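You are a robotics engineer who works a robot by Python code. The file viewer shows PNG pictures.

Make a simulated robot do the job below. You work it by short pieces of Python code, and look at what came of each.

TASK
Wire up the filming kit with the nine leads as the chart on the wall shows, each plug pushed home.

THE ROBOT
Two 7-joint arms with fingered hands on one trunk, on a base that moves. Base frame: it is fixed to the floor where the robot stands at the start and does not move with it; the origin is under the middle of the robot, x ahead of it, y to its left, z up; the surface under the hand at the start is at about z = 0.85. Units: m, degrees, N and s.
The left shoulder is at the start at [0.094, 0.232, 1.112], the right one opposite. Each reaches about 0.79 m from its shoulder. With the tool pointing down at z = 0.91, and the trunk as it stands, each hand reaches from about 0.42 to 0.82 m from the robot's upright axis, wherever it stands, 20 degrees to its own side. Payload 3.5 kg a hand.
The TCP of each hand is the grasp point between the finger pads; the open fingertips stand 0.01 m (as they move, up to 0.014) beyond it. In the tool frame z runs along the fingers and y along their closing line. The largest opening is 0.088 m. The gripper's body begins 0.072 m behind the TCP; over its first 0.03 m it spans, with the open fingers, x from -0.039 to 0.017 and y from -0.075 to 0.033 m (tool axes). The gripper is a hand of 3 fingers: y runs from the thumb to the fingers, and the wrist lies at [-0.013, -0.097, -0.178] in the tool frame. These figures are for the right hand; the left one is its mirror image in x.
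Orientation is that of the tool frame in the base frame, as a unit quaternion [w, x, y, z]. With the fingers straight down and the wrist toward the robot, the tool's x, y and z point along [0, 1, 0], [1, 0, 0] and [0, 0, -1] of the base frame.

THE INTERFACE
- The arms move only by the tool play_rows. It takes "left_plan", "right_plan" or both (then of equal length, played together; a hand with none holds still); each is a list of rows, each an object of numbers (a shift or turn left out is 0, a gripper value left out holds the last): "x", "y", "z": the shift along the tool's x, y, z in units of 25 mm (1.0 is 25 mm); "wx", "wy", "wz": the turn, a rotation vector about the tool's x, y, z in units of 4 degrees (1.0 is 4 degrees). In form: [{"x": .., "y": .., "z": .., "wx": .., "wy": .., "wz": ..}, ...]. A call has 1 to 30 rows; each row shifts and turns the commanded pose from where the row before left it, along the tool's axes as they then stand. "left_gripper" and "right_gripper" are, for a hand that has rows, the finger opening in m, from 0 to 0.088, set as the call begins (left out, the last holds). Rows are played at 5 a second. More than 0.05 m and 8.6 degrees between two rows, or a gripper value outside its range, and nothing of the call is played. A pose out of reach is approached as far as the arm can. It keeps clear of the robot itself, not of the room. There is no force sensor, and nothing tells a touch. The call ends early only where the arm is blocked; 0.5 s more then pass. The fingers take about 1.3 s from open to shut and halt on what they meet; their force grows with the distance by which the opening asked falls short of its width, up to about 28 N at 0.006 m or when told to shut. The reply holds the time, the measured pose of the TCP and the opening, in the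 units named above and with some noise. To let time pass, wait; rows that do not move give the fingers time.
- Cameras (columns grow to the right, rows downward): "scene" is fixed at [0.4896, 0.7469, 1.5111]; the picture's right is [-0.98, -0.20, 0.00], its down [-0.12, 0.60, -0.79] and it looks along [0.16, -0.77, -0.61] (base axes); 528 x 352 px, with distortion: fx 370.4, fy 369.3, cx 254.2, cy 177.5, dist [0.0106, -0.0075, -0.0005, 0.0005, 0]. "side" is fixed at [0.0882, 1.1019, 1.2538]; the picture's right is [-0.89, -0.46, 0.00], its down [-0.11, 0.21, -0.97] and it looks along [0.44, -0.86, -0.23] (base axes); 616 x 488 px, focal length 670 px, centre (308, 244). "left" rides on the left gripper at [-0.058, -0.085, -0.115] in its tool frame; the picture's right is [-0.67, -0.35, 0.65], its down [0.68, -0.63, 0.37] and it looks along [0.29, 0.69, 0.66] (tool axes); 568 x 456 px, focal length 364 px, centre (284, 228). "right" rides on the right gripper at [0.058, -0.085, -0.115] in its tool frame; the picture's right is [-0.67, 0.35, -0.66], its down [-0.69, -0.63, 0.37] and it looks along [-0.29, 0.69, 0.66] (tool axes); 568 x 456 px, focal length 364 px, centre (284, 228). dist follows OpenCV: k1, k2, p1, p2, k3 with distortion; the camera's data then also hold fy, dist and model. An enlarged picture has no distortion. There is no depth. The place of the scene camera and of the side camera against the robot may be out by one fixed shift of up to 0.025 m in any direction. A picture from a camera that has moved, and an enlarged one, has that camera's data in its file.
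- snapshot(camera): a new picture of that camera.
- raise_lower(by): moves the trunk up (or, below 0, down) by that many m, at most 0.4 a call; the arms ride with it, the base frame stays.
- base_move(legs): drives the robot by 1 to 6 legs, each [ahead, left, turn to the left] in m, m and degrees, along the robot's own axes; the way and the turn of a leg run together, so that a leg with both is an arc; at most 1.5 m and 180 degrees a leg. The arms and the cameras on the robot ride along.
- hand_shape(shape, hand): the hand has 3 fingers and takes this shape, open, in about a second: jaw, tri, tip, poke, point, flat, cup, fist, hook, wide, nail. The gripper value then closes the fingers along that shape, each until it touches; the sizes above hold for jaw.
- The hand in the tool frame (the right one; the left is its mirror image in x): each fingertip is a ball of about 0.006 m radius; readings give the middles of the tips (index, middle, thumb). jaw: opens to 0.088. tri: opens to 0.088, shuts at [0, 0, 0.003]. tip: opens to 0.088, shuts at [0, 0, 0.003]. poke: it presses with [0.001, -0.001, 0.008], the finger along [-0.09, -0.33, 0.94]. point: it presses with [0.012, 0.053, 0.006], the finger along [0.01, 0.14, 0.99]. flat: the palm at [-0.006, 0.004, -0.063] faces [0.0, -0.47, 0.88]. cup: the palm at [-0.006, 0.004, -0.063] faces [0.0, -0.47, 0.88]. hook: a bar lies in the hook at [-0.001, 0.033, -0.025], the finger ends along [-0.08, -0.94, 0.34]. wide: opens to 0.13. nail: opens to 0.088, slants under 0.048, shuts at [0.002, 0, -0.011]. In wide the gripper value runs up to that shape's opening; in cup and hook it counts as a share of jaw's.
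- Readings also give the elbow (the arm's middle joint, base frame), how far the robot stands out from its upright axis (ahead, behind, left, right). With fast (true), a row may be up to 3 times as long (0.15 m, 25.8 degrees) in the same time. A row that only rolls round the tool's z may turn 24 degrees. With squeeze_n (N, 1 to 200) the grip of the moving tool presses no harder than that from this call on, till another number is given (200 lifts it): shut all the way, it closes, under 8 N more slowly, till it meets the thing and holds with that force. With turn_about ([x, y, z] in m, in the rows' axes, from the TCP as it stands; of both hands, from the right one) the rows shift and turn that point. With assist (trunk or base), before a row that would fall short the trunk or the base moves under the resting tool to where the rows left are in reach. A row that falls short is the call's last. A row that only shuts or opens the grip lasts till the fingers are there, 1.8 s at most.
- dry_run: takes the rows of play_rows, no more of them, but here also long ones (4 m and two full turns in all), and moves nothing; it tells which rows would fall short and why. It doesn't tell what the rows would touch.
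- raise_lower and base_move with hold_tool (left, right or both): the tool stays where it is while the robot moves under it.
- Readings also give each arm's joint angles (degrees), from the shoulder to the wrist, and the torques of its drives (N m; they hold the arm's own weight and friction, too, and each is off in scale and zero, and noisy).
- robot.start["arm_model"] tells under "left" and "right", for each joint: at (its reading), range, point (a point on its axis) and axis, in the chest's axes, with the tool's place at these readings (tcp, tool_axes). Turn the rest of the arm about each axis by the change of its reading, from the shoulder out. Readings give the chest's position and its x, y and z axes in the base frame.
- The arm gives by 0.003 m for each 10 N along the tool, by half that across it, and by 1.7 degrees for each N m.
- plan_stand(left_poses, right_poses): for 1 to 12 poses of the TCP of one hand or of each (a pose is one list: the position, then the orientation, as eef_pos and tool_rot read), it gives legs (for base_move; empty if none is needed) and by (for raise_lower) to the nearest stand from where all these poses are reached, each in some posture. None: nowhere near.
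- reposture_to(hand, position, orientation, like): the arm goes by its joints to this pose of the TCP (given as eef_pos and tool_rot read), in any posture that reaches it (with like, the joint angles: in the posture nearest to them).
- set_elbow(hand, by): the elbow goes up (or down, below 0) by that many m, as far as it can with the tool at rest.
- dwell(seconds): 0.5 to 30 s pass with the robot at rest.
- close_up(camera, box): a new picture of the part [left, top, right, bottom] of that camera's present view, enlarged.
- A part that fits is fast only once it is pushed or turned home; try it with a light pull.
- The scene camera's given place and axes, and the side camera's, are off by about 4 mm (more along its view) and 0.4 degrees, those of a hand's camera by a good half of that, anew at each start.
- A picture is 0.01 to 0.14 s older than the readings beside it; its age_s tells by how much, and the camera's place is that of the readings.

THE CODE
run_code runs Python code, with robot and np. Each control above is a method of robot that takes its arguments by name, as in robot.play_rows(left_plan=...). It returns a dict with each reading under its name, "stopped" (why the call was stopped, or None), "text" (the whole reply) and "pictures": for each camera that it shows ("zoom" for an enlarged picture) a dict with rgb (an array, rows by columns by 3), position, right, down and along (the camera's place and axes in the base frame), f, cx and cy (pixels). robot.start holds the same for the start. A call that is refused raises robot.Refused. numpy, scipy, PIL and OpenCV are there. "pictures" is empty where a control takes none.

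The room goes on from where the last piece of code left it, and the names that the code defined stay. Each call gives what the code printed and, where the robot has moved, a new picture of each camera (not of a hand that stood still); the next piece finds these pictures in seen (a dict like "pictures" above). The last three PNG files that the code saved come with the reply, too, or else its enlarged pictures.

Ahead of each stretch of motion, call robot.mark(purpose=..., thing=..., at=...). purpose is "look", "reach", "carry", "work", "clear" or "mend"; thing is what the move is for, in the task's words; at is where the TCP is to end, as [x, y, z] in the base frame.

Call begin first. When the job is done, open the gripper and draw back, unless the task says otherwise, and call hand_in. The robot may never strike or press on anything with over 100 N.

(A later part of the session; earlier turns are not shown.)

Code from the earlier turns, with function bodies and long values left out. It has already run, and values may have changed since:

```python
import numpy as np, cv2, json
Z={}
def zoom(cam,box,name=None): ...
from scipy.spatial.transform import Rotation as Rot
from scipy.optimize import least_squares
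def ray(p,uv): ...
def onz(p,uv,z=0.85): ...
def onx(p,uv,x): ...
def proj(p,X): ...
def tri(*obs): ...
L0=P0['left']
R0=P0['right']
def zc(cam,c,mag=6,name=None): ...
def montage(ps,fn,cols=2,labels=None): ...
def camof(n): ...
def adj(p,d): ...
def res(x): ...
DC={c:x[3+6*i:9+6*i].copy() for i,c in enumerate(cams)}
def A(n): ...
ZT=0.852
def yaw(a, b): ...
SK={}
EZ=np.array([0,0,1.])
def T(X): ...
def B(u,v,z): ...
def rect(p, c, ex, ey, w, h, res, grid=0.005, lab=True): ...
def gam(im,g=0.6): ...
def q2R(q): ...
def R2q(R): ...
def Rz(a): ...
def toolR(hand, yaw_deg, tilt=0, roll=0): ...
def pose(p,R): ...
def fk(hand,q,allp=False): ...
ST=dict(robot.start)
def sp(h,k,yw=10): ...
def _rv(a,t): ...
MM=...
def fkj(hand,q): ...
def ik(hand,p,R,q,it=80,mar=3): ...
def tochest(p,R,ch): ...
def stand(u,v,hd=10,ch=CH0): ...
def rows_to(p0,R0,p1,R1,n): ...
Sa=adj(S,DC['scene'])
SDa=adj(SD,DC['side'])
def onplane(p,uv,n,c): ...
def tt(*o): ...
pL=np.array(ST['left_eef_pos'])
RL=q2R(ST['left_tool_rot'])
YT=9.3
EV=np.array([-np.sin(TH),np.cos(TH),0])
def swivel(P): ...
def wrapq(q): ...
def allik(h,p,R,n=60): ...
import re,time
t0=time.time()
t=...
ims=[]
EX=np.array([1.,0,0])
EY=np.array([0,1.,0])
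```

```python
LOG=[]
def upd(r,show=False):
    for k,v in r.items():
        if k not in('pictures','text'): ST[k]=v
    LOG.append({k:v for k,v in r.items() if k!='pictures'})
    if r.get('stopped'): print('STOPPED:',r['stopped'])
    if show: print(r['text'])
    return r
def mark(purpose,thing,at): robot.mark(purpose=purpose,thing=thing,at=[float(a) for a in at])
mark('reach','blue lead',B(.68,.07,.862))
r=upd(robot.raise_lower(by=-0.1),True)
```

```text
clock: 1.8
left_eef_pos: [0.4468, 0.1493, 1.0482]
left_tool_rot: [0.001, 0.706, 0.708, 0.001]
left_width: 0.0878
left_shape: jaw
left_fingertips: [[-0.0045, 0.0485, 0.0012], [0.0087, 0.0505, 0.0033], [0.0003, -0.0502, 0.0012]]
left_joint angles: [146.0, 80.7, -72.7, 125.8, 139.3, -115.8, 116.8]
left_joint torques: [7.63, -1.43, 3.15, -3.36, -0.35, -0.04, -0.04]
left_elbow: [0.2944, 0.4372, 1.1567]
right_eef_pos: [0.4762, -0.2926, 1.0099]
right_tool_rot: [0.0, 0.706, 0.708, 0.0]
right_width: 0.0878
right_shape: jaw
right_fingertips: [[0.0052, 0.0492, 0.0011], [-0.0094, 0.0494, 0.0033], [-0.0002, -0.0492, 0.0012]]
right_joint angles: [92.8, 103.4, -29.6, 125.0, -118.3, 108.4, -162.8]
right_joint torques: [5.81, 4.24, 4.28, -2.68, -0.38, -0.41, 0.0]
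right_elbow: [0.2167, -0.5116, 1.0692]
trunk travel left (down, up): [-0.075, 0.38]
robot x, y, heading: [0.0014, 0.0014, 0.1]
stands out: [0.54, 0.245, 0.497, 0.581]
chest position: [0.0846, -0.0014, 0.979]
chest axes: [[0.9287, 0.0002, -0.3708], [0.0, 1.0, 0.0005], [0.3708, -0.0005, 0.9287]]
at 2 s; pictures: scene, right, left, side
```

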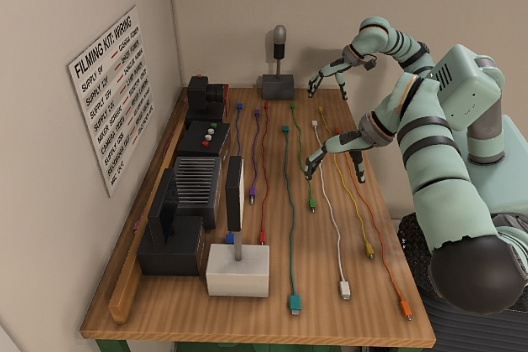

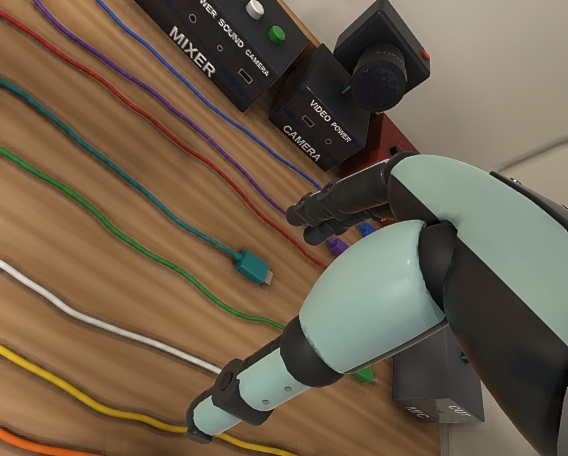

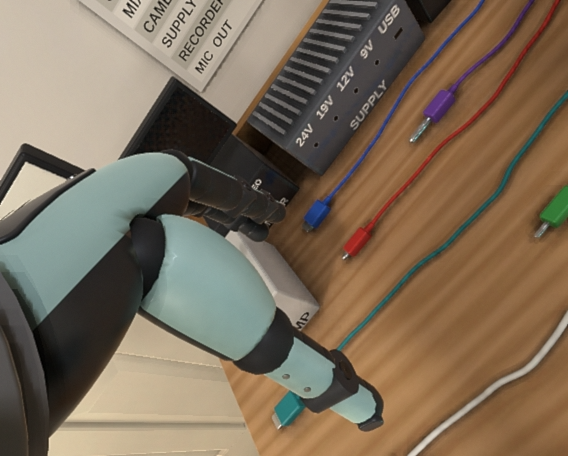

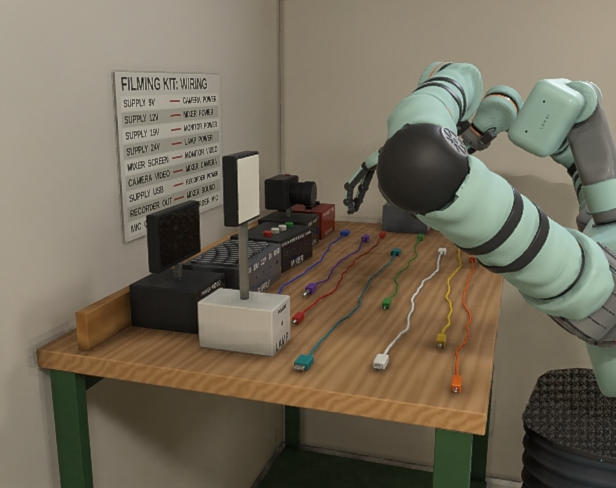

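```python
OB={'table':(0.293,0.95,-0.78,0.293,0.80,0.852),'wall':(0.953,2,-2,2,0,3),'chart':(0.947,1,-0.37,0.045,0.955,1.26),'sidewall':(-2,2,-2,-0.79,0,3),
'rail':(0.865,0.889,-0.76,0.28,0.85,0.911),'mon':(0.7395,0.86,0.063,0.168,0.85,0.924),'screen':(0.793,0.816,0.04,0.19,0.95,1.045),
'supply':(0.7205,0.842,-0.171,0.033,0.85,0.927),'mixerA':(0.7265,0.853,-0.25,-0.187,0.85,0.924),'mixerB':(0.722,0.846,-0.295,-0.25,0.85,0.924),'mixerC':(0.716,0.84,-0.353,-0.295,0.85,0.924),'buttons':(0.76,0.785,-0.32,-0.2,0.92,0.937),
'cambase':(0.7447,0.865,-0.494,-0.385,0.85,0.924),'cambody':(0.79,0.85,-0.492,-0.388,0.95,1.028),'lens':(0.742,0.79,-0.467,-0.411,0.958,1.013),
'rec':(0.7447,0.865,-0.653,-0.515,0.85,0.924),'knobs':(0.77,0.80,-0.64,-0.53,0.92,0.938),
'lamp':(0.594,0.714,0.142,0.213,0.85,0.924),'pole':(0.647,0.662,0.17,0.185,0.92,1.05),'panel':(0.641,0.665,0.138,0.222,1.043,1.144),
'mic':(0.501,0.621,-0.741,-0.67,0.85,0.924),'michead':(0.541,0.583,-0.724,-0.682,0.92,1.122)}
def hand_spheres(hand,w):
    # left-hand model, mirrored for right; w = opening
    t=w/0.088;ty=0.0062+w/2;S_=[]
    def seg(a,b,r0,r1,n):
        for s in np.linspace(0,1,n): S_.append(list(np.array(a)*(1-s)+np.array(b)*s)+[r0*(1-s)+r1*s])
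    for x0,x1,m in[(0.009,0.011,0.028),(-0.005,-0.011,0.022)]:
        tip=(x0,ty,0.003);dip=(x0,ty+0.008-0.002*t,-0.011);pip=(x1,m+0.002+0.025*t,-0.030-0.006*t);mcp=(x1,m,-0.071)
        seg(tip,dip,0.006,0.007,3);seg(dip,pip,0.007,0.0075,4);seg(pip,mcp,0.0075,0.009,5)
    tip=(0,-ty,0.003);ip=(0,-0.016-0.026*t,-0.018);mc=(-0.003,-0.028-0.006*t,-0.045);b=(-0.003,-0.028,-0.075)
    seg(tip,ip,0.006,0.008,4);seg(ip,mc,0.008,0.010,4);seg(mc,b,0.012,0.017,3)
    for x in(-0.005,0.012,0.027): seg((x,0.02,-0.08),(x*0.6+0.005,-0.04,-0.11),0.012,0.017,4)
    W=np.array([0.013,-0.097,-0.178]);a=np.array([0,0.602,0.799])
    seg(W+0.055*a,W,0.040,0.045,3)
    S_.append([-0.058,-0.085,-0.115,0.018])
    S_=np.array(S_)
    if hand=='right': S_[:,0]*=-1
    return S_
def arm_spheres(P):
    out=[]
    for s in np.linspace(0.15,1,6): out.append(list(P[1]*(1-s)+P[3]*s)+[0.062])
    for s in np.linspace(0.15,0.9,7): out.append(list(P[3]*(1-s)+P[5]*s)+[0.056-0.012*s])
    return np.array(out)
def clear(Sp,skip=()):
    C=T(Sp[:,:3]);best=(9,None,None)
    for k,b in OB.items():
        if k in skip: continue
        lo=np.array(b[0::2]);hi=np.array(b[1::2]);d=np.linalg.norm(np.maximum(np.maximum(lo-C,C-hi),0),axis=1)-Sp[:,3]
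        i=d.argmin()
        if d[i]<best[0]: best=(round(float(d[i]),4),k,int(i))
    return best
def hand_world(h,p,R,w):
    S_=hand_spheres(h,w).copy();S_[:,:3]=S_[:,:3]@R.T+p;return S_
def arm_world(P,ch):
    S_=arm_spheres(P);S_[:,:3]=S_[:,:3]@ch[1].T+ch[0];return S_
def chest_local(d):
    pch=np.radians(12+97.6*d) ;R=Rot.from_euler('y',pch).as_matrix()
    return (np.array([-0.027,0,0.80-d])+0.301*np.array([np.sin(pch),0,np.cos(pch)]),R)
def stand(u,v,hd=0,d=0.1):
    ch=chest_local(d);return (B(u,v,0)+Rz(hd+YT)@ch[0],Rz(hd+YT)@ch[1])
def chest(): return (np.array(ST['chest position']),Rot.from_matrix(np.array(ST['chest axes']).T).as_matrix())
def sweep(h,p,R,ch,seeds=None,step=6):
    # all postures (wrist bent with j6<0) along the self-motion
    pc,Rc=tochest(p,R,ch);out=[];m=MM[h]
    seeds=seeds or [[90,70,-70,80,110,-70,0],[120,60,-130,70,-150,-60,-90],[100,80,-90,100,70,-50,70],[60,60,-40,90,100,-90,40]]
    for s in seeds:
        q,e,P=ik(h,pc,Rc,s)
        if e>5e-4 or q[5]>0: continue
        if any(np.abs(q-o[0]).max()<12 for o in out): continue
        out.append((q,P))
        for sg in(1,-1):
            qq=q.copy();nprev=None
            for k in range(60):
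                J=fkj(h,qq)[2];n=np.linalg.svd(J)[2][-1]
                n=n*sg if nprev is None else n*np.sign(n@nprev)
                nprev=n;q2=qq+n*step*1.5
                if (q2<m['lo']+3).any() or (q2>m['hi']-3).any(): break
                qq,e,P=ik(h,pc,Rc,q2,it=5)
                if e>5e-4: break
                out.append((qq,P))
    return sorted([(swivel(P)*(1 if h=='right' else -1),q,P) for q,P in out],key=lambda a:a[0])
def report(h,p,R,ch,w=0.012):
    o=sweep(h,p,R,ch);hc=clear(hand_world(h,p,R,w),skip=('table',))
    if not o: return f'NO IK hand{hc}'
    ok=[(round(s),clear(arm_world(P,ch))) for s,q,P in o if 0<s<150]
    good=[s for s,c in ok if c[0]>0.015]
    if not ok: return f'no swivel {[round(a[0]) for a in o]}'
    return f'elbow {o[0][1][3]:.0f} swivel {ok[0][0]}..{ok[-1][0]} clear '+(f'{good[0]}..{good[-1]}' if good else f'none best {max(ok,key=lambda a:a[1][0])}')+f' hand{hc}'
YAW={k:YT for k in SK}
for k in SK:
    if k.startswith('mx'): YAW[k]=2.7
    if k.startswith('su'): YAW[k]=10.4
def dirv(y): return np.array([np.cos(np.radians(y)),np.sin(np.radians(y)),0])
def sock_pose(h,k,tilt=10,roll=0,back=0.0):
    return SK[k]-(0.018+back)*dirv(YAW[k])+0.004*EZ,toolR(h,YAW[k],tilt,roll)
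ch=stand(0.03,-0.2)
for h,ks in[('left',['su_24','su_19','su_12','su_9','su_usb','mx_screen','mx_sound','mx_cam','lamp']),('right',['mx_power','mx_cam','cam_video','cam_power','rec_power','rec_out','rec_mic','mic'])]:
    for k in ks: print(h,k,report(h,*sock_pose(h,k),ch))
PK={'blueL':(0.679,0.068),'blueR':(0.70,-0.59),'purL':(0.637,-0.098),'purR':(0.637,-0.545),'redL':(0.607,0.061),'redR':(0.607,-0.62),'tealL':(0.54,0.228),'tealR':(0.536,-0.433),'greenL':(0.482,-0.06),'greenR':(0.505,-0.63),'whiteL':(0.438,0.19),'whiteR':(0.437,-0.47),'yelL':(0.366,0.08),'yelR':(0.385,-0.59),'orL':(0.327,0.233),'orR':(0.365,-0.455)}
def pick_pose(k,tilt=10):
    h='left' if k[-1]=='L' else 'right';return h,B(*PK[k],0.862),toolR(h,YT+(90 if h=='left' else -90),tilt)
for k in PK: print(k,report(*pick_pose(k),ch,0.03))
```

```text
left su_24 elbow 67 swivel 39..146 clear none best (39, (-0.0149, 'panel', 12)) hand(-0.0063, 'panel', 49)
left su_19 elbow 68 swivel 37..146 clear none best (37, (0.0146, 'panel', 11)) hand(0.0014, 'supply', 0)
left su_12 elbow 69 swivel 34..146 clear 34..133 hand(0.0012, 'supply', 0)
left su_9 elbow 67 swivel 27..146 clear 27..134 hand(0.0005, 'supply', 0)
left su_usb elbow 65 swivel 25..147 clear 25..134 hand(-0.0005, 'supply', 0)
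left mx_screen elbow 48 swivel 18..146 clear 18..146 hand(-0.0008, 'mixerA', 0)
left mx_sound elbow 37 swivel 13..147 clear 13..147 hand(-0.003, 'mixerC', 0)
left mx_cam elbow 25 swivel 11..147 clear 11..147 hand(0.0019, 'mixerC', 0)
left lamp elbow 87 swivel 99..149 clear 99..127 hand(0.0031, 'lamp', 0)
right mx_power elbow 67 swivel 27..147 clear 27..134 hand(0.0008, 'mixerA', 0)
right mx_cam elbow 73 swivel 32..144 clear 32..125 hand(-0.0009, 'mixerC', 0)
right cam_video elbow 54 swivel 35..145 clear 35..145 hand(-0.0073, 'lens', 44)
right cam_power elbow 50 swivel 37..146 clear 37..146 hand(-0.0096, 'lens', 43)
right rec_power elbow 31 swivel 39..146 clear 39..146 hand(0.0028, 'rec', 0)
right rec_out NO IK hand(0.0025, 'rec', 0)
right rec_mic NO IK hand(0.0025, 'rec', 0)
right mic NO IK hand(-0.045, 'sidewall', 49)
blueL elbow 101 swivel 44..146 clear 44..108 hand(0.0126, 'supply', 21)
blueR elbow 89 swivel 54..147 clear 54..115 hand(-0.0013, 'rec', 6)
purL elbow 105 swivel 18..126 clear 18..104 hand(0.0375, 'supply', 6)
purR elbow 110 swivel 61..148 clear 61..111 hand(0.0617, 'rec', 6)
redL elbow 120 swivel 52..137 clear 52..107 hand(0.0596, 'lamp', 43)
redR elbow 110 swivel 75..145 clear 75..80 hand(0.0315, 'mic', 43)
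tealL elbow 121 swivel 41..93 clear 41..93 hand(0.014, 'lamp', 18)
tealR elbow 136 swivel 50..119 clear 50..105 hand(0.1531, 'mixerC', 18)
greenL NO IK hand(0.1925, 'supply', 6)
greenR elbow 128 swivel 46..105 clear 46..76 hand(0.0227, 'mic', 43)
whiteL NO IK hand(0.11, 'lamp', 6)
whiteR NO IK hand(0.1816, 'mic', 43)
yelL NO IK hand(0.1903, 'lamp', 6)
yelR NO IK hand(0.1001, 'mic', 6)
orL NO IK hand(0.2224, 'lamp', 6)
orR NO IK hand(0.2222, 'mic', 43)
at 2 s; pictures: none, as the robot has not moved
```

```python
t0=time.time()
for u,c,hd in[(0.0,-0.25,-15),(0.0,-0.3,-30),(0.0,-0.25,-45),(0.03,-0.3,0)]:
    ch=stand(u,c,hd);print('stand',u,c,hd)
    print('  purL',report(*pick_pose('purL',12),ch,0.03));print('  purR',report(*pick_pose('purR',12),ch,0.03))
    print('  L rec_mic',report('left',*sock_pose('left','rec_mic',12),ch))
    print('  L mic',report('left',*sock_pose('left','mic',12),ch))
    for roll in(-20,-30):
        print('  R mic',roll,report('right',*sock_pose('right','mic',12,roll),ch))
        print('  R rec_mic',roll,report('right',*sock_pose('right','rec_mic',12,roll),ch))
print(time.time()-t0)
```

```text
stand 0.0 -0.25 -15
  purL elbow 118 swivel 53..127 clear 53..108 hand(0.0375, 'supply', 6)
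  purR elbow 86 swivel 28..149 clear 28..109 hand(0.0617, 'rec', 6)
  L rec_mic NO IK hand(0.0025, 'rec', 0)
  L mic NO IK hand(0.0026, 'mic', 0)
  R mic -20 elbow 90 swivel 61..137 clear none best (61, (-0.024, 'sidewall', 5)) hand(0.0026, 'mic', 0)
  R rec_mic -20 NO IK hand(0.0025, 'rec', 0)
  R mic -30 elbow 94 swivel 54..129 clear none best (54, (-0.0038, 'sidewall', 5)) hand(0.0026, 'mic', 0)
  R rec_mic -30 NO IK hand(0.0025, 'rec', 0)
stand 0.0 -0.3 -30
  purL elbow 126 swivel 47..104 clear 47..104 hand(0.0375, 'supply', 6)
  purR elbow 60 swivel 4..148 clear 4..120 hand(0.0617, 'rec', 6)
  L rec_mic elbow 22 swivel 21..148 clear 21..148 hand(0.0025, 'rec', 0)
  L mic elbow 76 swivel 16..145 clear 16..123 hand(0.0026, 'mic', 0)
  R mic -20 elbow 79 swivel 59..136 clear none best (136, (-0.042, 'sidewall', 5)) hand(0.0026, 'mic', 0)
  R rec_mic -20 NO IK hand(0.0025, 'rec', 0)
  R mic -30 elbow 82 swivel 44..130 clear none best (44, (-0.0225, 'sidewall', 5)) hand(0.0026, 'mic', 0)
  R rec_mic -30 NO IK hand(0.0025, 'rec', 0)
stand 0.0 -0.25 -45
  purL NO IK hand(0.0375, 'supply', 6)
  purR NO IK hand(0.0617, 'rec', 6)
  L rec_mic elbow 49 swivel 53..143 clear 53..143 hand(0.0025, 'rec', 0)
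  L mic elbow 84 swivel 17..148 clear 17..120 hand(0.0026, 'mic', 0)
  R mic -20 elbow 37 swivel 18..148 clear 18..148 hand(0.0026, 'mic', 0)
  R rec_mic -20 NO IK hand(0.0025, 'rec', 0)
  R mic -30 elbow 46 swivel 10..144 clear 10..144 hand(0.0026, 'mic', 0)
  R rec_mic -30 NO IK hand(0.0025, 'rec', 0)
stand 0.03 -0.3 0
  purL elbow 112 swivel 38..132 clear 38..105 hand(0.0375, 'supply', 6)
  purR elbow 113 swivel 45..143 clear 45..54 hand(0.0617, 'rec', 6)
  L rec_mic NO IK hand(0.0025, 'rec', 0)
  L mic NO IK hand(0.0026, 'mic', 0)
  R mic -20 elbow 112 swivel 70..131 clear none best (70, (-0.062, 'sidewall', 5)) hand(0.0026, 'mic', 0)
  R rec_mic -20 elbow 53 swivel 69..147 clear none best (147, (-0.0233, 'michead', 8)) hand(0.0025, 'rec', 0)
  R mic -30 elbow 115 swivel 49..95 clear none best (49, (-0.0079, 'sidewall', 5)) hand(0.0026, 'mic', 0)
  R rec_mic -30 elbow 56 swivel 55..149 clear none best (149, (-0.0014, 'mic', 5)) hand(0.0025, 'rec', 0)
6.225655555725098
at 2 s; pictures: none, as the robot has not moved
```

```python
for h in('left','right'):
    q=np.array(robot.start[h+'_joint angles']);p0=np.array(robot.start[h+'_eef_pos']);R=q2R(robot.start[h+'_tool_rot'])
    print(h,'swivel before',swivel(fkj(h,q)[3]),'after',swivel(fkj(h,ST[h+'_joint angles'])[3]))
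    for d in np.linspace(0,0.1,11): q,e,P=ik(h,*tochest(p0-d*EZ,R,chest_local(d)),q)
    print(' min-norm',q.round(0),swivel(P),'actual',ST[h+'_joint angles'])
for u,c,hd in[(0.01,-0.25,-33),(0.01,-0.27,-36),(0.01,-0.24,-38),(0.02,-0.22,-36)]:
    ch=stand(u,c,hd);print('stand',u,c,hd)
    print('  purL',report(*pick_pose('purL',12),ch,0.03));print('  purR',report(*pick_pose('purR',12),ch,0.03))
    print('  L rec_mic',report('left',*sock_pose('left','rec_mic',12),ch))
    for roll in(-25,):
      for bk in(0,0.06):
        print('  R mic',roll,report('right',*sock_pose('right','mic',12,roll,bk),ch))
ch=stand(0.01,-0.25,-36)
for nm,(h,p,R) in [('purL',pick_pose('purL',12)),('recmic',('left',)+sock_pose('left','rec_mic',12)),('purR',pick_pose('purR',12)),('mic',('right',)+sock_pose('right','mic',12,-25))]:
    print(nm)
    for s,q,P in sweep(h,p,R,ch,step=12):
        if 20<s<135: print('  ',round(s),q.round(0),clear(arm_world(P,ch)))
```

```text
left swivel before -85.70933366797719 after -72.8198310574512
 min-norm [ 134.   78.  -59.  126.  141. -124.  123.] -79.71872092977875 actual [146.0, 80.7, -72.7, 125.8, 139.3, -115.8, 116.8]
right swivel before 94.58206362876753 after 101.29969766711564
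 min-norm [  95.  104.  -34.  125. -118.  106. -162.] 99.5491686142613 actual [92.8, 103.4, -29.6, 125.0, -118.3, 108.4, -162.8]
stand 0.01 -0.25 -33
  purL elbow 130 swivel 45..102 clear 45..102 hand(0.0375, 'supply', 6)
  purR elbow 59 swivel 7..150 clear 7..122 hand(0.0617, 'rec', 6)
  L rec_mic NO IK hand(0.0025, 'rec', 0)
  R mic -25 elbow 73 swivel 57..137 clear none best (137, (0.0014, 'sidewall', 5)) hand(0.0026, 'mic', 0)
  R mic -25 elbow 91 swivel 53..129 clear none best (53, (-0.0197, 'sidewall', 5)) hand(0.0263, 'sidewall', 49)
stand 0.01 -0.27 -36
  purL elbow 132 swivel 54..117 clear 54..117 hand(0.0375, 'supply', 6)
  purR elbow 52 swivel 5..143 clear 5..136 hand(0.0617, 'rec', 6)
  L rec_mic elbow 39 swivel 53..146 clear 53..146 hand(0.0025, 'rec', 0)
  R mic -25 elbow 71 swivel 54..137 clear none best (137, (-0.002, 'sidewall', 5)) hand(0.0026, 'mic', 0)
  R mic -25 elbow 89 swivel 49..129 clear none best (49, (-0.0257, 'sidewall', 5)) hand(0.0263, 'sidewall', 49)
stand 0.01 -0.24 -38
  purL elbow 134 swivel 56..115 clear 56..115 hand(0.0375, 'supply', 6)
  purR elbow 47 swivel 6..145 clear 6..145 hand(0.0617, 'rec', 6)
  L rec_mic elbow 28 swivel 59..147 clear 59..147 hand(0.0025, 'rec', 0)
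  R mic -25 elbow 63 swivel 59..142 clear 133..142 hand(0.0026, 'mic', 0)
  R mic -25 elbow 83 swivel 53..132 clear none best (53, (-0.0059, 'sidewall', 5)) hand(0.0263, 'sidewall', 49)
stand 0.02 -0.22 -36
  purL elbow 134 swivel 49..103 clear 49..103 hand(0.0375, 'supply', 6)
  purR elbow 57 swivel 8..144 clear 8..130 hand(0.0617, 'rec', 6)
  L rec_mic NO IK hand(0.0025, 'rec', 0)
  R mic -25 elbow 67 swivel 57..136 clear 57..136 hand(0.0026, 'mic', 0)
  R mic -25 elbow 85 swivel 52..131 clear none best (52, (0.0087, 'sidewall', 5)) hand(0.0263, 'sidewall', 49)
purL
   53 [ 50. 142. -46. 133.  92. -59.  91.] (0.0861, 'table', 0)
   62 [ 63. 137. -53. 133.  93. -69.  92.] (0.0835, 'table', 0)
   70 [ 76. 133. -62. 134.  93. -76.  92.] (0.0821, 'table', 0)
   76 [ 89. 131. -72. 134.  93. -83.  93.] (0.0817, 'table', 0)
   82 [102. 130. -82. 134.  93. -89.  93.] (0.0821, 'table', 0)
   87 [115. 130. -93. 134.  93. -94.  93.] (0.0827, 'table', 0)
   92 [ 129.  131. -104.  134.   93. -100.   94.] (0.0832, 'table', 0)
   98 [ 142.  132. -114.  134.   94. -106.   94.] (0.0831, 'table', 0)
   105 [ 155.  135. -124.  133.   94. -113.   94.] (0.0705, 'table', 5)
recmic
   64 [ 122.   34. -100.   26.  150.  -67.  -27.] (0.0455, 'lens', 12)
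   76 [120.  34. -87.  26. 139. -70. -24.] (0.0447, 'lens', 12)
   89 [117.  34. -74.  26. 127. -73. -22.] (0.0441, 'lens', 12)
   101 [114.  33. -61.  26. 116. -77. -20.] (0.0436, 'lens', 12)
   114 [112.  31. -48.  26. 105. -81. -19.] (0.0432, 'lens', 12)
   128 [110.  29. -35.  26.  93. -84. -18.] (0.0431, 'lens', 12)
purR
   27 [ 141.   12. -122.   53.  129.  -48.   40.] (0.1133, 'michead', 12)
   40 [ 137.   14. -111.   53.  118.  -54.   45.] (0.111, 'michead', 11)
   52 [ 131.   16. -100.   53.  108.  -61.   48.] (0.1077, 'michead', 11)
   66 [126.  16. -88.  53.  99. -69.  50.] (0.1053, 'michead', 11)
   79 [120.  16. -76.  53.  90. -77.  51.] (0.1017, 'sidewall', 5)
   94 [115.  13. -63.  53.  82. -84.  50.] (0.0824, 'table', 5)
   108 [110.  10. -51.  53.  73. -91.  48.] (0.0567, 'table', 5)
   122 [105.   5. -38.  53.  63. -96.  45.] (0.034, 'table', 5)
mic
   60 [ 132.   47. -102.   68.  157.  -88.  -65.] (-0.0042, 'sidewall', 5)
   71 [126.  47. -90.  68. 150. -94. -58.] (-0.0157, 'sidewall', 5)
   81 [ 120.   47.  -78.   68.  144. -102.  -52.] (-0.023, 'sidewall', 5)
   92 [ 113.   45.  -66.   68.  139. -110.  -46.] (-0.0257, 'sidewall', 5)
   103 [ 108.   42.  -54.   68.  135. -120.  -40.] (-0.0235, 'sidewall', 5)
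   114 [ 103.   38.  -42.   68.  133. -130.  -34.] (-0.0164, 'sidewall', 5)
   125 [ 100.   33.  -32.   67.  131. -141.  -27.] (-0.0052, 'sidewall', 5)
   135 [  97.   28.  -23.   67.  132. -153.  -19.] (0.0081, 'sidewall', 5)
at 2 s; pictures: none, as the robot has not moved
```

```python
zc('scene',(410,330),5,'s_low');zc('side',(440,450),4,'sd_low2')
montage([gam(Z['s_low']['rgb']),gam(Z['sd_low2']['rgb'])],'m1.png')
for z in(0.05,0.15,0.25,0.35): print(z,onz(Sa,(392,347),z),T(onz(Sa,(392,347),z)))
print('leg',T(onplane(SDa,(472,440),EV,0.26)),T(onplane(SDa,(435,440),EV,0.26)),'far leg',T(onplane(SDa,(488,440),EV,-0.70)),T(onplane(SDa,(488,480),EV,-0.70)))
zc('left',(355,95),3,'l3');zc('left',(340,225),5,'l4');zc('left',(435,115),6,'l5');zc('right',(260,85),3,'r4');zc('right',(420,385),4,'r5');zc('right',(255,267),6,'r6')
montage([Z[n] for n in('l3','l4','l5','r4','r5','r6')],'m2.png',3)
```

```text
0.05 [ 0.1055 -0.1035  0.05  ] [ 0.0874 -0.1191  0.05  ]
0.15 [ 0.1322 -0.0451  0.15  ] [ 0.1231 -0.0659  0.15  ]
0.25 [0.1589 0.0132 0.25  ] [ 0.1589 -0.0126  0.25  ]
0.35 [0.1856 0.0715 0.35  ] [0.1947 0.0406 0.35  ]
leg [0.305  0.26   0.7968] [0.3516 0.26   0.7883] far leg [ 0.3102 -0.7     0.2744] [ 0.3023 -0.7     0.1507]
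at 2 s; pictures: m1.png, m2.png
```

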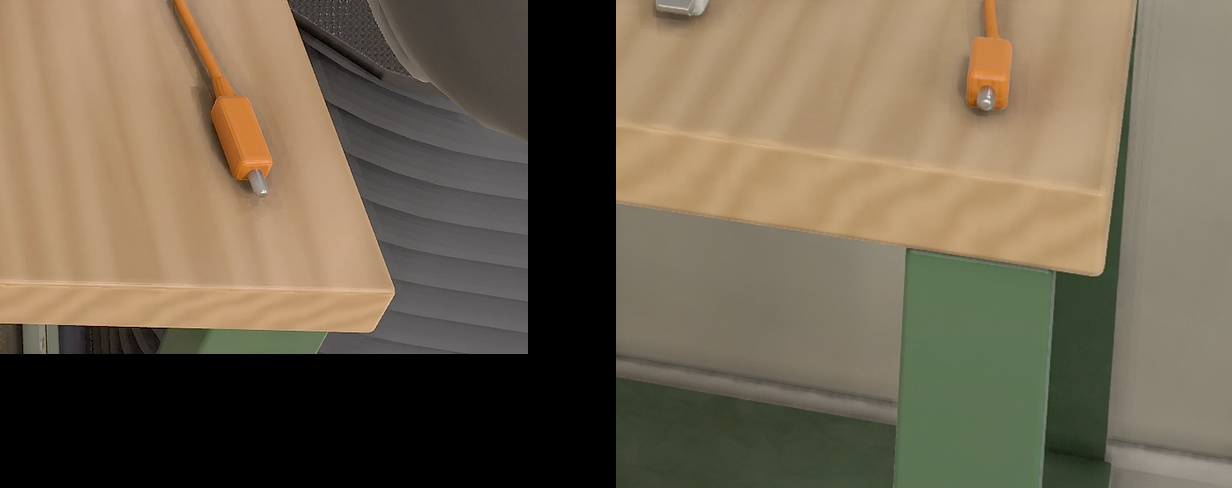

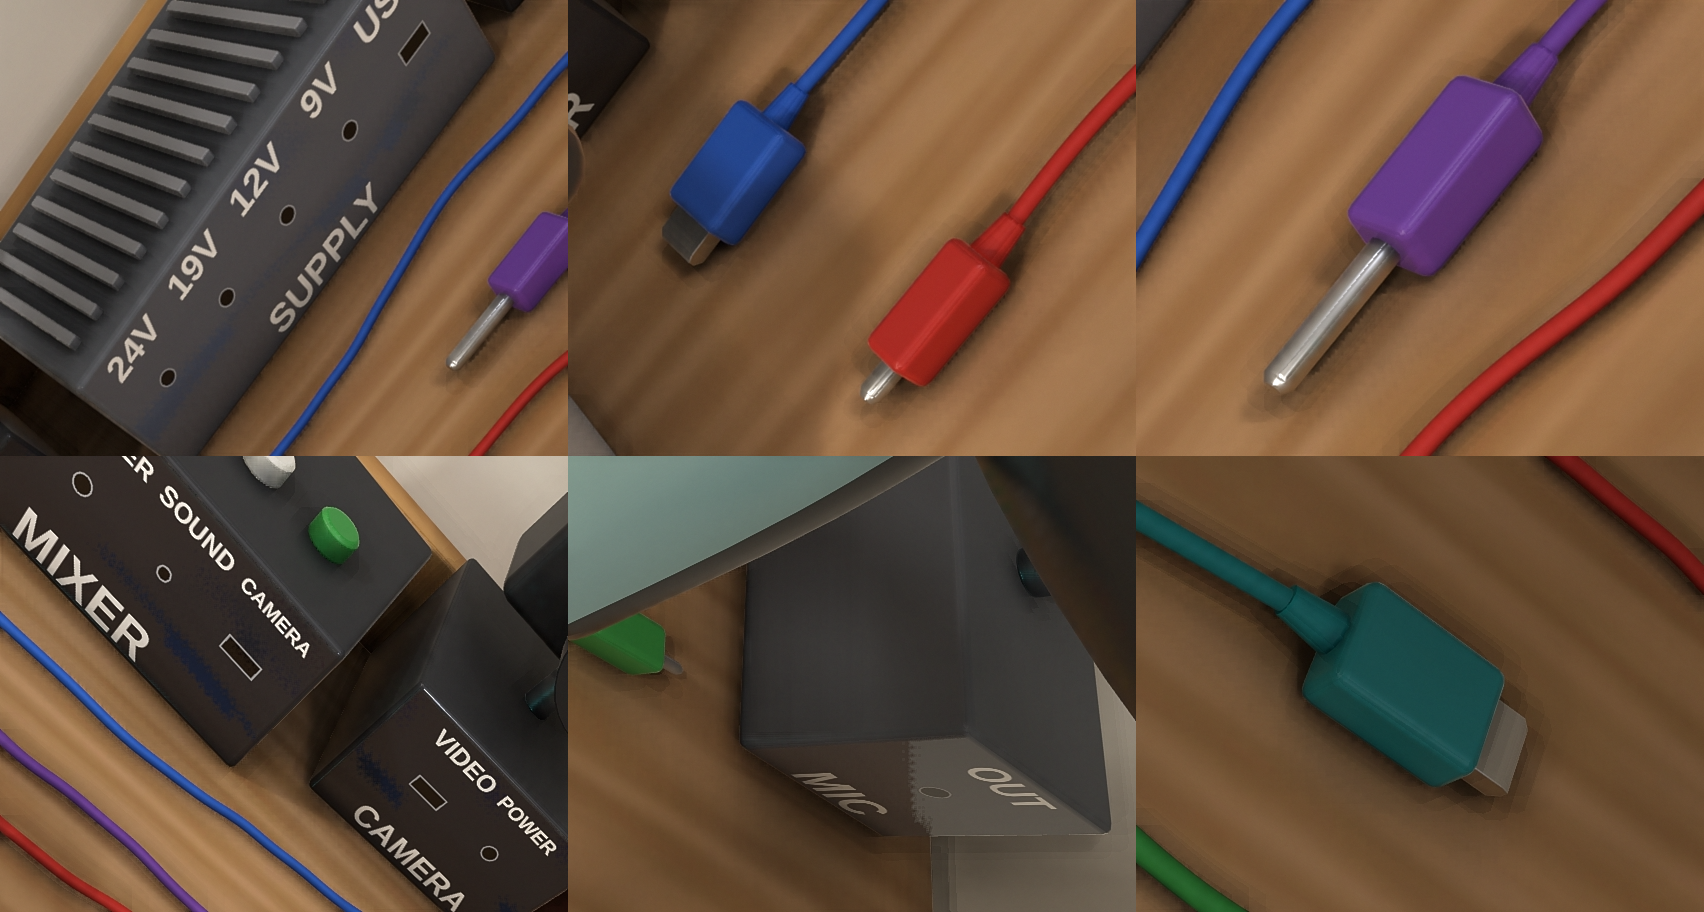

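```python
for i in range(4):
    r=robot.snapshot(camera='left');p=r['pictures']['left'];print(p['position'],p['along'],p['right'],[k for k in r if k not in('pictures',)] if i==0 else '')
for n in('l3','l4','l5'): print(Z[n]['position'],Z[n]['along'],Z[n]['f'],Z[n]['cx'],Z[n]['cy'])
print(repr(Z['l3']['position'][0]))
for h,p,s in[('left',Z['l3'],ST),('left',L0,robot.start),('right',Z['r4'],ST),('right',R0,robot.start)]:
    R=q2R(s[h+'_tool_rot']);print(h,R.T@(p['position']-s[h+'_eef_pos']),R.T@p['right'],R.T@p['down'],R.T@p['along'])
print(seen['left']['position'] if 'left' in seen else seen.keys())
```

```text
[0.361  0.0911 1.1648] [ 0.6956  0.2865 -0.659 ] [-0.3458 -0.6705 -0.6564] ['stopped', 'text', 'taken']
[0.361  0.0911 1.1648] [ 0.6956  0.2865 -0.659 ] [-0.3458 -0.6705 -0.6564] 
[0.361  0.0911 1.1648] [ 0.6956  0.2865 -0.659 ] [-0.3458 -0.6705 -0.6564] 
[0.361  0.0911 1.1648] [ 0.6956  0.2865 -0.659 ] [-0.3458 -0.6705 -0.6564] 
[0.361  0.0911 1.1648] [ 0.6956  0.2865 -0.659 ] 1091.3 71.1 626.9
[0.361  0.0911 1.1648] [ 0.6956  0.2865 -0.659 ] 1819.5 4.0 243.0
[0.361  0.0911 1.1648] [ 0.6956  0.2865 -0.659 ] 2183.4 -622.0 906.0
np.float64(0.361)
left [-0.058  -0.0856 -0.1168] [-0.6695 -0.3496  0.6554] [ 0.6862 -0.6289  0.3655] [0.2845 0.6945 0.661 ]
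left [-0.0584 -0.084  -0.1169] [-0.6691 -0.3506  0.6553] [ 0.6862 -0.6301  0.3635] [0.2854 0.693  0.6621]
right [ 0.0559 -0.0846 -0.1151] [-0.6723  0.3484 -0.6532] [-0.6832 -0.6318  0.3661] [-0.2852  0.6924  0.6627]
right [ 0.0569 -0.0859 -0.1166] [-0.6704  0.348  -0.6553] [-0.6854 -0.6288  0.3672] [-0.2842  0.6954  0.66  ]
[0.361  0.0911 1.1648]
at 2 s; pictures: none, as the robot has not moved
```

```python
from scipy.spatial.transform import Slerp
def cur(h): return np.array(ST[h+'_eef_pos']),q2R(ST[h+'_tool_rot'])
def jpath(h,q0,q1,ch,w=0.088,n=21):
    out=[]
    for s in np.linspace(0,1,n):
        x,R,J,P=fkj(h,np.array(q0)*(1-s)+np.array(q1)*s);p=ch[1]@x+ch[0];R=ch[1]@R
        out.append((T(p),clear(hand_world(h,p,R,w)),clear(arm_world(P,ch))))
    return out
ch=chest()
for k in('purL','purR'): print(k,report(*pick_pose(k,14),ch,0.03))
q0=np.array(ST['right_joint angles'])
for tgt in[(0.56,-0.47,1.0),(0.58,-0.42,1.03)]:
    p=B(*tgt);R=toolR('right',YT-90,14)
    o=sweep('right',p,R,ch)
    for sw in(60,85):
        s,q,P=min(o,key=lambda a:abs(a[0]-sw));jp=jpath('right',q0,q,ch)
        print(tgt,round(s),q.round(0),'min hand',min(a[1] for a in jp),'min arm',min(a[2] for a in jp))
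        print(np.array([a[0] for a in jp])[::2].T.round(2))
```

```text
purL elbow 77 swivel 7..132 clear 7..112 hand(0.0375, 'supply', 6)
purR elbow 71 swivel 47..145 clear 47..125 hand(0.0617, 'rec', 6)
(0.56, -0.47, 1.0) 70 [ 165.   86. -135.   92.  117.  -68.   36.] min hand (0.0816, 'lens', 12) min arm (0.1687, 'table', 0)
[[ 0.42  0.43  0.43  0.46  0.5   0.56  0.62  0.65  0.65  0.62  0.56]
 [-0.37 -0.29 -0.23 -0.2  -0.2  -0.24 -0.31 -0.37 -0.43 -0.46 -0.47]
 [ 1.01  1.02  1.06  1.12  1.18  1.21  1.21  1.16  1.1   1.04  1.  ]]
(0.56, -0.47, 1.0) 85 [ 141.   91. -101.   93.  113.  -82.   42.] min hand (0.0917, 'lens', 12) min arm (0.1685, 'table', 0)
[[ 0.42  0.43  0.44  0.46  0.5   0.55  0.6   0.63  0.64  0.61  0.56]
 [-0.37 -0.3  -0.24 -0.21 -0.22 -0.28 -0.35 -0.42 -0.46 -0.48 -0.47]
 [ 1.01  1.03  1.07  1.14  1.21  1.25  1.25  1.2   1.12  1.05  1.  ]]
(0.58, -0.42, 1.03) 65 [ 164.   78. -130.   89.  121.  -72.   42.] min hand (0.0801, 'lens', 12) min arm (0.1676, 'table', 0)
[[ 0.42  0.43  0.44  0.46  0.5   0.57  0.63  0.66  0.67  0.63  0.58]
 [-0.37 -0.29 -0.22 -0.19 -0.19 -0.22 -0.28 -0.34 -0.38 -0.41 -0.42]
 [ 1.01  1.02  1.06  1.13  1.19  1.23  1.22  1.18  1.12  1.06  1.03]]
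(0.58, -0.42, 1.03) 86 [136.  83. -90.  90. 114. -91.  50.] min hand (0.0901, 'lens', 12) min arm (0.1664, 'table', 0)
[[ 0.42  0.43  0.44  0.46  0.5   0.55  0.61  0.65  0.65  0.63  0.58]
 [-0.37 -0.29 -0.23 -0.2  -0.22 -0.27 -0.34 -0.39 -0.43 -0.43 -0.42]
 [ 1.01  1.03  1.08  1.16  1.24  1.28  1.27  1.22  1.15  1.08  1.03]]
at 2 s; pictures: none, as the robot has not moved
```

```python
p=B(0.58,-0.47,1.0);R=toolR('right',YT-90,14)
s,q,P=min(sweep('right',p,R,chest()),key=lambda a:abs(a[0]-88));print(s,q)
mark('reach','purple lead',B(*PK['purR'],0.862))
try:
    r=upd(robot.reposture_to(hand='right',position=[float(a) for a in p],orientation=R2q(R),like=[float(a) for a in q]),True)
except robot.Refused as e: print('refused',e)
```

```text
87.72987163907902 [130.1618  87.6019 -88.4441  88.4064 111.3652 -84.9083  41.5188]
clock: 5.8
left_eef_pos: [0.4491, 0.1503, 1.0471]
left_tool_rot: [0.0, 0.706, 0.708, 0.0]
left_width: 0.0878
left_shape: jaw
left_fingertips: [[-0.0045, 0.0485, 0.0012], [0.0087, 0.0505, 0.0033], [0.0003, -0.0502, 0.0012]]
left_joint angles: [146.0, 80.8, -72.6, 125.8, 139.4, -115.9, 116.7]
left_joint torques: [7.44, -1.26, 3.39, -3.52, -0.39, -0.05, 0.04]
left_elbow: [0.2934, 0.4347, 1.1517]
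right_eef_pos: [0.6491, -0.3703, 0.9981]
right_tool_rot: [0.094, 0.642, 0.757, -0.08]
right_width: 0.0878
right_shape: jaw
right_fingertips: [[0.0052, 0.0492, 0.0011], [-0.0094, 0.0494, 0.0033], [-0.0002, -0.0492, 0.0012]]
right_joint angles: [126.9, 88.1, -82.9, 89.1, 111.0, -87.7, 42.4]
right_joint torques: [10.91, 0.34, 5.99, -1.65, -0.16, 0.01, -0.09]
right_elbow: [0.2923, -0.469, 1.0931]
trunk travel left (down, up): [-0.075, 0.38]
robot x, y, heading: [0.0014, 0.0014, 0.1]
stands out: [0.714, 0.244, 0.497, 0.541]
chest position: [0.0858, -0.0007, 0.9781]
chest axes: [[0.9274, 0.0002, -0.374], [0.0, 1.0, 0.0004], [0.374, -0.0004, 0.9274]]
at 6 s; pictures: scene, right, side
```

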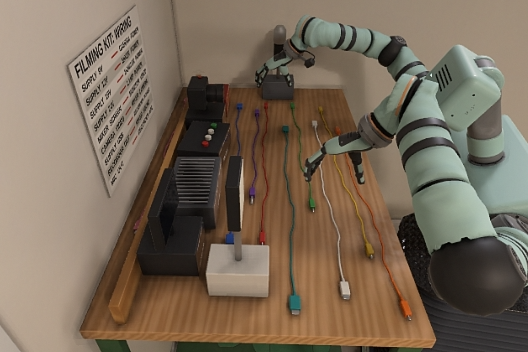

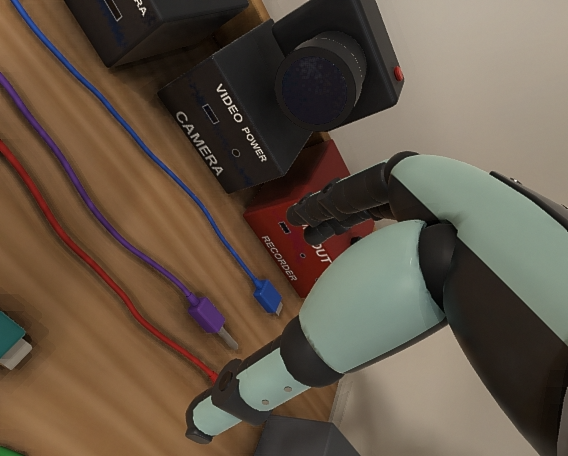

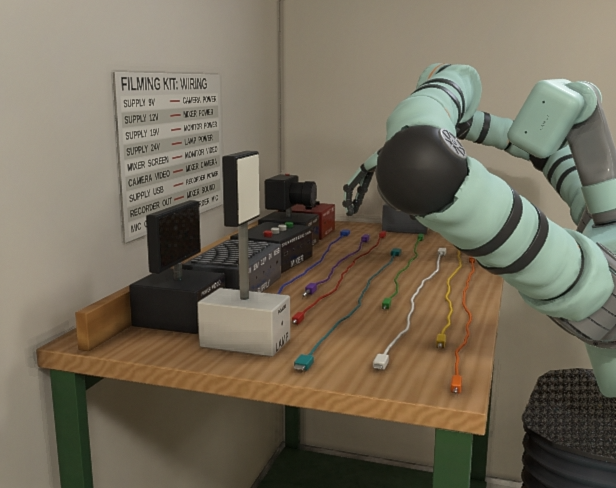

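```python
from scipy.spatial import ConvexHull
from scipy.ndimage import map_coordinates, gaussian_filter, gaussian_filter1d
KIND={'hdmi':dict(L=.030,W=.020,H=.012,tl=.009,tw=.014,th=.0045),'usb':dict(L=.030,W=.016,H=.012,tl=.012,tw=.012,th=.0045),'dc':dict(L=.030,W=.012,H=.012,tl=.0095,td=.0055),'j6':dict(L=.030,W=.014,H=.014,tl=.030,td=.00635),'j3':dict(L=.030,W=.012,H=.012,tl=.014,td=.0035)}
LEAD={'blue':'hdmi','teal':'hdmi','white':'usb','red':'dc','yellow':'dc','orange':'dc','pink':'dc','purple':'j6','green':'j3'}
def fib(n):
    i=np.arange(n)+.5;ph=np.arccos(1-2*i/n);t=np.pi*(1+5**.5)*i;return np.c_[np.cos(t)*np.sin(ph),np.sin(t)*np.sin(ph),np.cos(ph)]
SPH=fib(400)
def body_pts(k,r=0.002):
    c=np.array([-k['L']/2,0,0]);hs=np.array([k['L'],k['W'],k['H']])/2-r
    return c+np.vstack([np.array([a,b,d])*hs+r*SPH[(SPH[:,0]*a>-.1)&(SPH[:,1]*b>-.1)&(SPH[:,2]*d>-.1)] for a in(1,-1) for b in(1,-1) for d in(1,-1)])
def tip_pts(k):
    if 'td' in k:
        r=k['td']/2;a=np.linspace(0,2*np.pi,48,endpoint=False)
        return np.vstack([np.c_[0*a,r*np.cos(a),r*np.sin(a)],np.c_[0*a+k['tl']-r,r*np.cos(a),r*np.sin(a)],np.array([k['tl']-r,0,0])+r*SPH[SPH[:,0]>0]])
    return np.array([[x,y*k['tw']/2,z*k['th']/2] for x in(0,k['tl']) for y in(1,-1) for z in(1,-1)])
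def relief_pts(k):
    a=np.linspace(0,2*np.pi,16,endpoint=False);return np.vstack([np.c_[0*a-k['L'],.0042*np.cos(a),.0042*np.sin(a)],np.c_[0*a-k['L']-.02,.003*np.cos(a),.003*np.sin(a)]])
def outline(p,pts,X,R,step=5):
    uv=proj(p,pts@R.T+X);hv=ConvexHull(uv).vertices;a=uv[hv];b=np.roll(a,-1,0);A3=pts[hv];B3=np.roll(A3,-1,0)
    ln=np.linalg.norm(b-a,axis=1);cs=np.r_[0,np.cumsum(ln)];s=np.arange(0,cs[-1],step);i=np.searchsorted(cs,s,side='right')-1;t=((s-cs[i])/ln[i])[:,None]
    d=(b-a)[i]/ln[i][:,None];return A3[i]*(1-t)+B3[i]*t,a[i]*(1-t)+b[i]*t,np.c_[d[:,1],-d[:,0]],a
def inpoly(poly,uv,m): 
    c=poly.astype(np.float32).reshape(-1,1,2);return np.array([cv2.pointPolygonTest(c,(float(x),float(y)),True)>-m for x,y in uv])
def feat(p,lum=0.25):
    key='_f%g'%lum
    if key not in p:
        f=gaussian_filter(p['rgb'].astype(float),(1,1,0))+8;l=np.log(f);m=l.mean(2,keepdims=True);p[key]=np.concatenate([l-m,lum*m],2)
    return p[key]
def edges(p,uv,n,rg,lum=0.25):
    F=feat(p,lum);s=np.arange(-rg-1,rg+1.01,0.5);q=uv[:,None]+s[None,:,None]*n[:,None]
    V=np.stack([map_coordinates(F[...,c],[q[...,1],q[...,0]],order=1,mode='nearest') for c in range(F.shape[2])],-1)
    G=np.linalg.norm(V[:,2:]-V[:,:-2],axis=2);G=gaussian_filter1d(G,1,axis=1);j=G[:,1:-1].argmax(1)+1;ar=np.arange(len(j))
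    g0,g1,g2=G[ar,j-1],G[ar,j],G[ar,j+1];off=s[j+1]+0.25*(g0-g2)/np.minimum(g0-2*g1+g2,-1e-9).clip(-9,-1e-9)
    H,W=F.shape[:2];ok=(uv[:,0]>3)&(uv[:,0]<W-4)&(uv[:,1]>3)&(uv[:,1]<H-4)&(j>1)&(j<G.shape[1]-2)
    return np.clip(off,-rg,rg),g1,ok
def plug_samples(p,k,X,R,tip=True,occ=None):
    bp,tp=body_pts(k),tip_pts(k);P3,uv,n,bh=outline(p,bp,X,R);T3,tuv,tn,th=outline(p,tp,X,R);rh=outline(p,relief_pts(k),X,R)[3]
    keep=~inpoly(th,uv,3)&~inpoly(rh,uv,3);P3,uv,n=P3[keep],uv[keep],n[keep];ist=np.zeros(len(uv),bool)
    if tip:
        kt=~inpoly(bh,tuv,3);P3=np.r_[P3,T3[kt]];uv=np.r_[uv,tuv[kt]];n=np.r_[n,tn[kt]];ist=np.r_[ist,np.ones(kt.sum(),bool)]
    if occ is not None:
        m=occ(p,uv,n);P3,uv,n,ist=P3[m],uv[m],n[m],ist[m]
    return P3,uv,n,ist
def drawplug(p,k,X,R,im=None,col=(255,255,0)):
    im=gam(p['rgb'],0.75).copy() if im is None else im
    P3,uv,n,_=plug_samples(p,k,X,R)
    for x,y in uv: cv2.circle(im,(int(round(x*16)),int(round(y*16))),12,col,-1,cv2.LINE_AA,4)
    return im
def fit_plug(ps,k,par0,posefn,prior,rgs=(25,14,8,5,3,3),tip=True,occ=None,lum=0.25,kfn=None):
    par=np.array(par0,float);par0=par.copy();prior=np.array(prior,float)
    for rg in rgs:
        X,R=posefn(par);D=[]
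        for p in ps:
            P3,uv,n,ist=plug_samples(p,k,X,R,tip,occ);off,g,ok=edges(p,uv,n,rg,lum);ok&=g>0.02
            D.append((p,P3[ok],(uv+off[:,None]*n)[ok],n[ok],np.where(ist[ok],0.6,1)))
        def f(z):
            X,R=posefn(par0+z*prior)
            return np.concatenate([w*np.sum((np.atleast_2d(proj(p,P3@R.T+X))-t)*n,1) for p,P3,t,n,w in D if len(P3)]+[z])
        so=least_squares(f,(par-par0)/prior,loss='cauchy' if rg<10 else 'soft_l1',f_scale=max(0.8,rg/6));par=par0+so.x*prior
    e=so.fun[:-len(par)];return par,dict(n=len(e),med=round(float(np.median(np.abs(e))),2),inl=round(float((np.abs(e)<1.5).mean()),2))
def flatpose(k): return lambda a:(B(a[0],a[1],ZT+k['H']/2+a[3]),Rz(a[2]+YT))
def zat(cam,X,mag=6,name=None):
    p=robot.snapshot(camera=cam)['pictures'][cam]
    if cam in('scene','side'): p=adj(p,DC[cam])
    z=zc(cam,proj(p,X),mag,name)
    return adj(z,DC[cam]) if cam in('scene','side') else z
k=KIND['j6'];z1=zat('right',B(.637,-.555,.859),5,'r7')
par,info=fit_plug([z1],k,[.637,-.56,-90,0],flatpose(k),[.01,.01,10,.003]);print(par,info)
im1=drawplug(z1,k,*flatpose(k)(par))
z2=Z['l5'];par2,info=fit_plug([z2],k,[.637,-.083,90,0],flatpose(k),[.01,.01,10,.003]);print(par2,info)
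im2=drawplug(z2,k,*flatpose(k)(par2))
ims=[im1,im2]
for n,kk,p0 in[('r6','hdmi',[.536,-.448,-90,0]),('l4','dc',[.607,.076,90,0])]:
    k=KIND[kk];pa,info=fit_plug([Z[n]],k,p0,flatpose(k),[.01,.01,10,.003]);print(pa,info);ims.append(drawplug(Z[n],k,*flatpose(k)(pa)))
montage(ims,'m1.png',2)
zat('right',SK['rec_out'],4,'r8');zat('right',SK['cam_power']+0.02*EV,4,'r9');montage([Z['r8'],Z['r9']],'m2.png')
```

```text
[  0.6347  -0.5536 -89.2939   0.0055] {'n': 111, 'med': 0.43, 'inl': 0.94}
[ 0.6271 -0.0792 90.1648  0.0123] {'n': 144, 'med': 0.27, 'inl': 0.99}
[  0.5368  -0.4492 -90.2376   0.0011] {'n': 100, 'med': 0.2, 'inl': 0.96}
[ 0.6005  0.0744 90.0169  0.0101] {'n': 79, 'med': 0.11, 'inl': 0.96}
at 6 s; pictures: m1.png, m2.png
```

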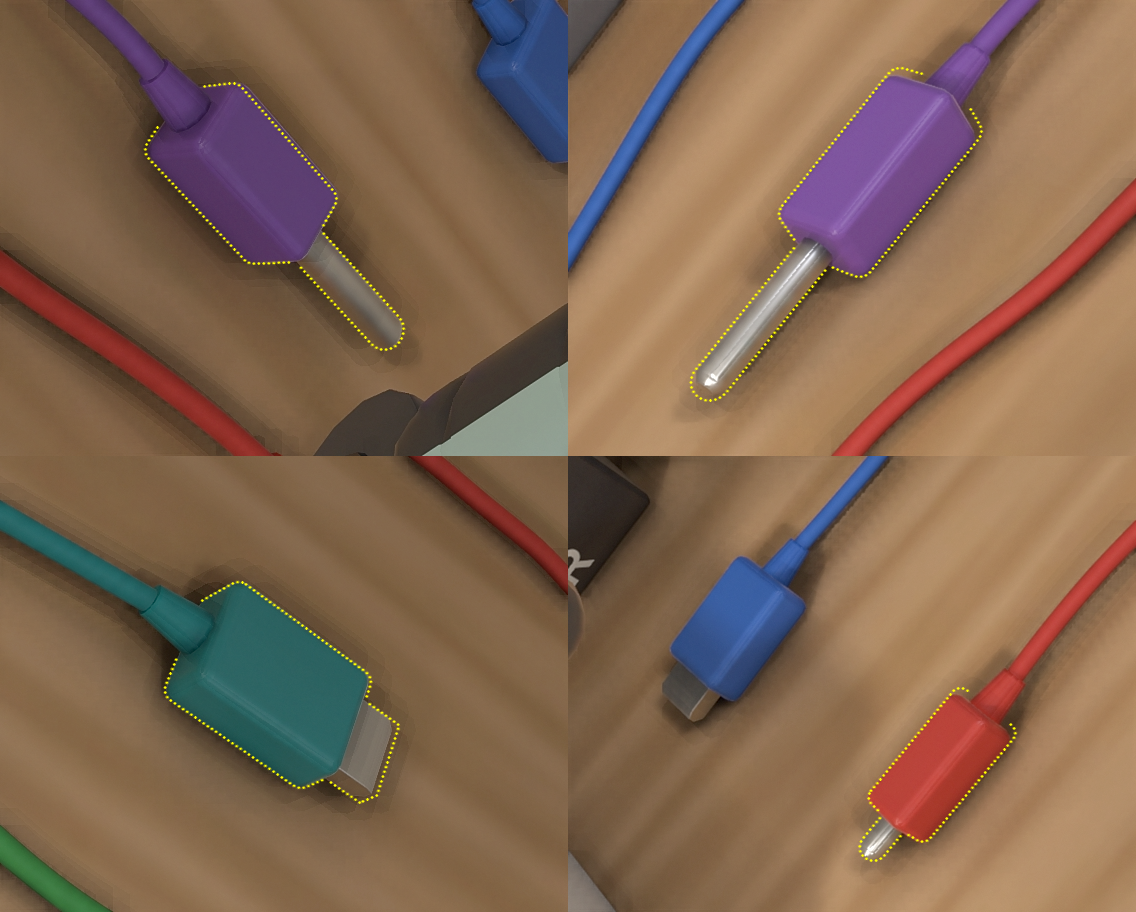

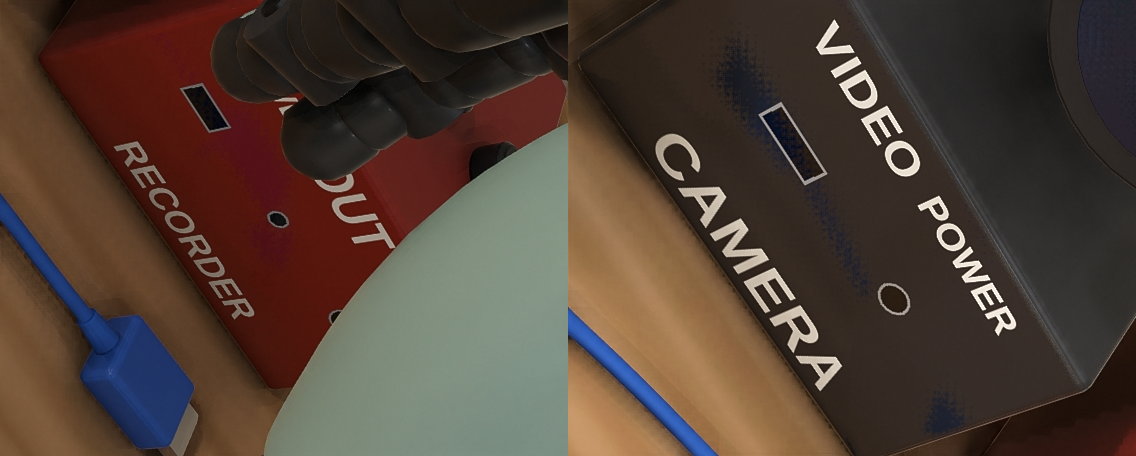

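```python
p=Z['l5'];F=feat(p);G=np.sqrt(sum(np.gradient(F[...,c])[0]**2+np.gradient(F[...,c])[1]**2 for c in range(4)))
g=np.clip(G/0.12*255,0,255).astype(np.uint8)
k=KIND['j6'];X,R=flatpose(k)(par2);P3,uv,n,ist=plug_samples(p,k,X,R);off,gg,ok=edges(p,uv,n,8)
print(off.round(1)[::4],ok.mean())
a=drawplug(p,k,X,R,np.dstack([g]*3).copy());b=drawplug(p,k,X,R,p['rgb'].copy())
montage([cv2.resize(i[50:300,180:430],None,fx=3,fy=3,interpolation=cv2.INTER_NEAREST) for i in(a,b)],'m1.png')
print(p['rgb'][150,245:275])
```

```text
[-0.2  0.2  0.3  0.1  0.2  0.1  0.   0.1 -0.4 -8.  -7.7 -7.7 -6.   0.1  0.2  0.1  0.2  0.   0.1  0.1  0.2 -0.6  0.2  0.1 -0.1 -0.9 -0.8 -1.1 -1.1
 -1.1 -1.1 -1.3 -8.  -8.  -8.  -8.  -1.4 -0.9 -0.9 -0.7 -0.9 -0.7 -0.4 -0.4] 0.8977272727272727
[[139 100  64]
 [138 100  64]
 [137  98  62]
 [138  98  63]
 [136  96  61]
 [136  96  61]
 [136  95  60]
 [135  95  60]
 [134  94  60]
 [132  93  59]
 [130  92  61]
 [127  90  67]
 [123  88  81]
 [110  76  92]
 [ 95  61  98]
 [ 89  54 107]
 [ 90  53 117]
 [ 96  56 127]
 [ 99  58 133]
 [101  59 136]
 [100  59 136]
 [102  61 137]
 [100  60 136]
 [100  59 135]
 [102  61 137]
 [100  60 135]
 [102  61 137]
 [101  60 136]
 [102  61 137]
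 [100  59 135]]
at 6 s; pictures: m1.png
```

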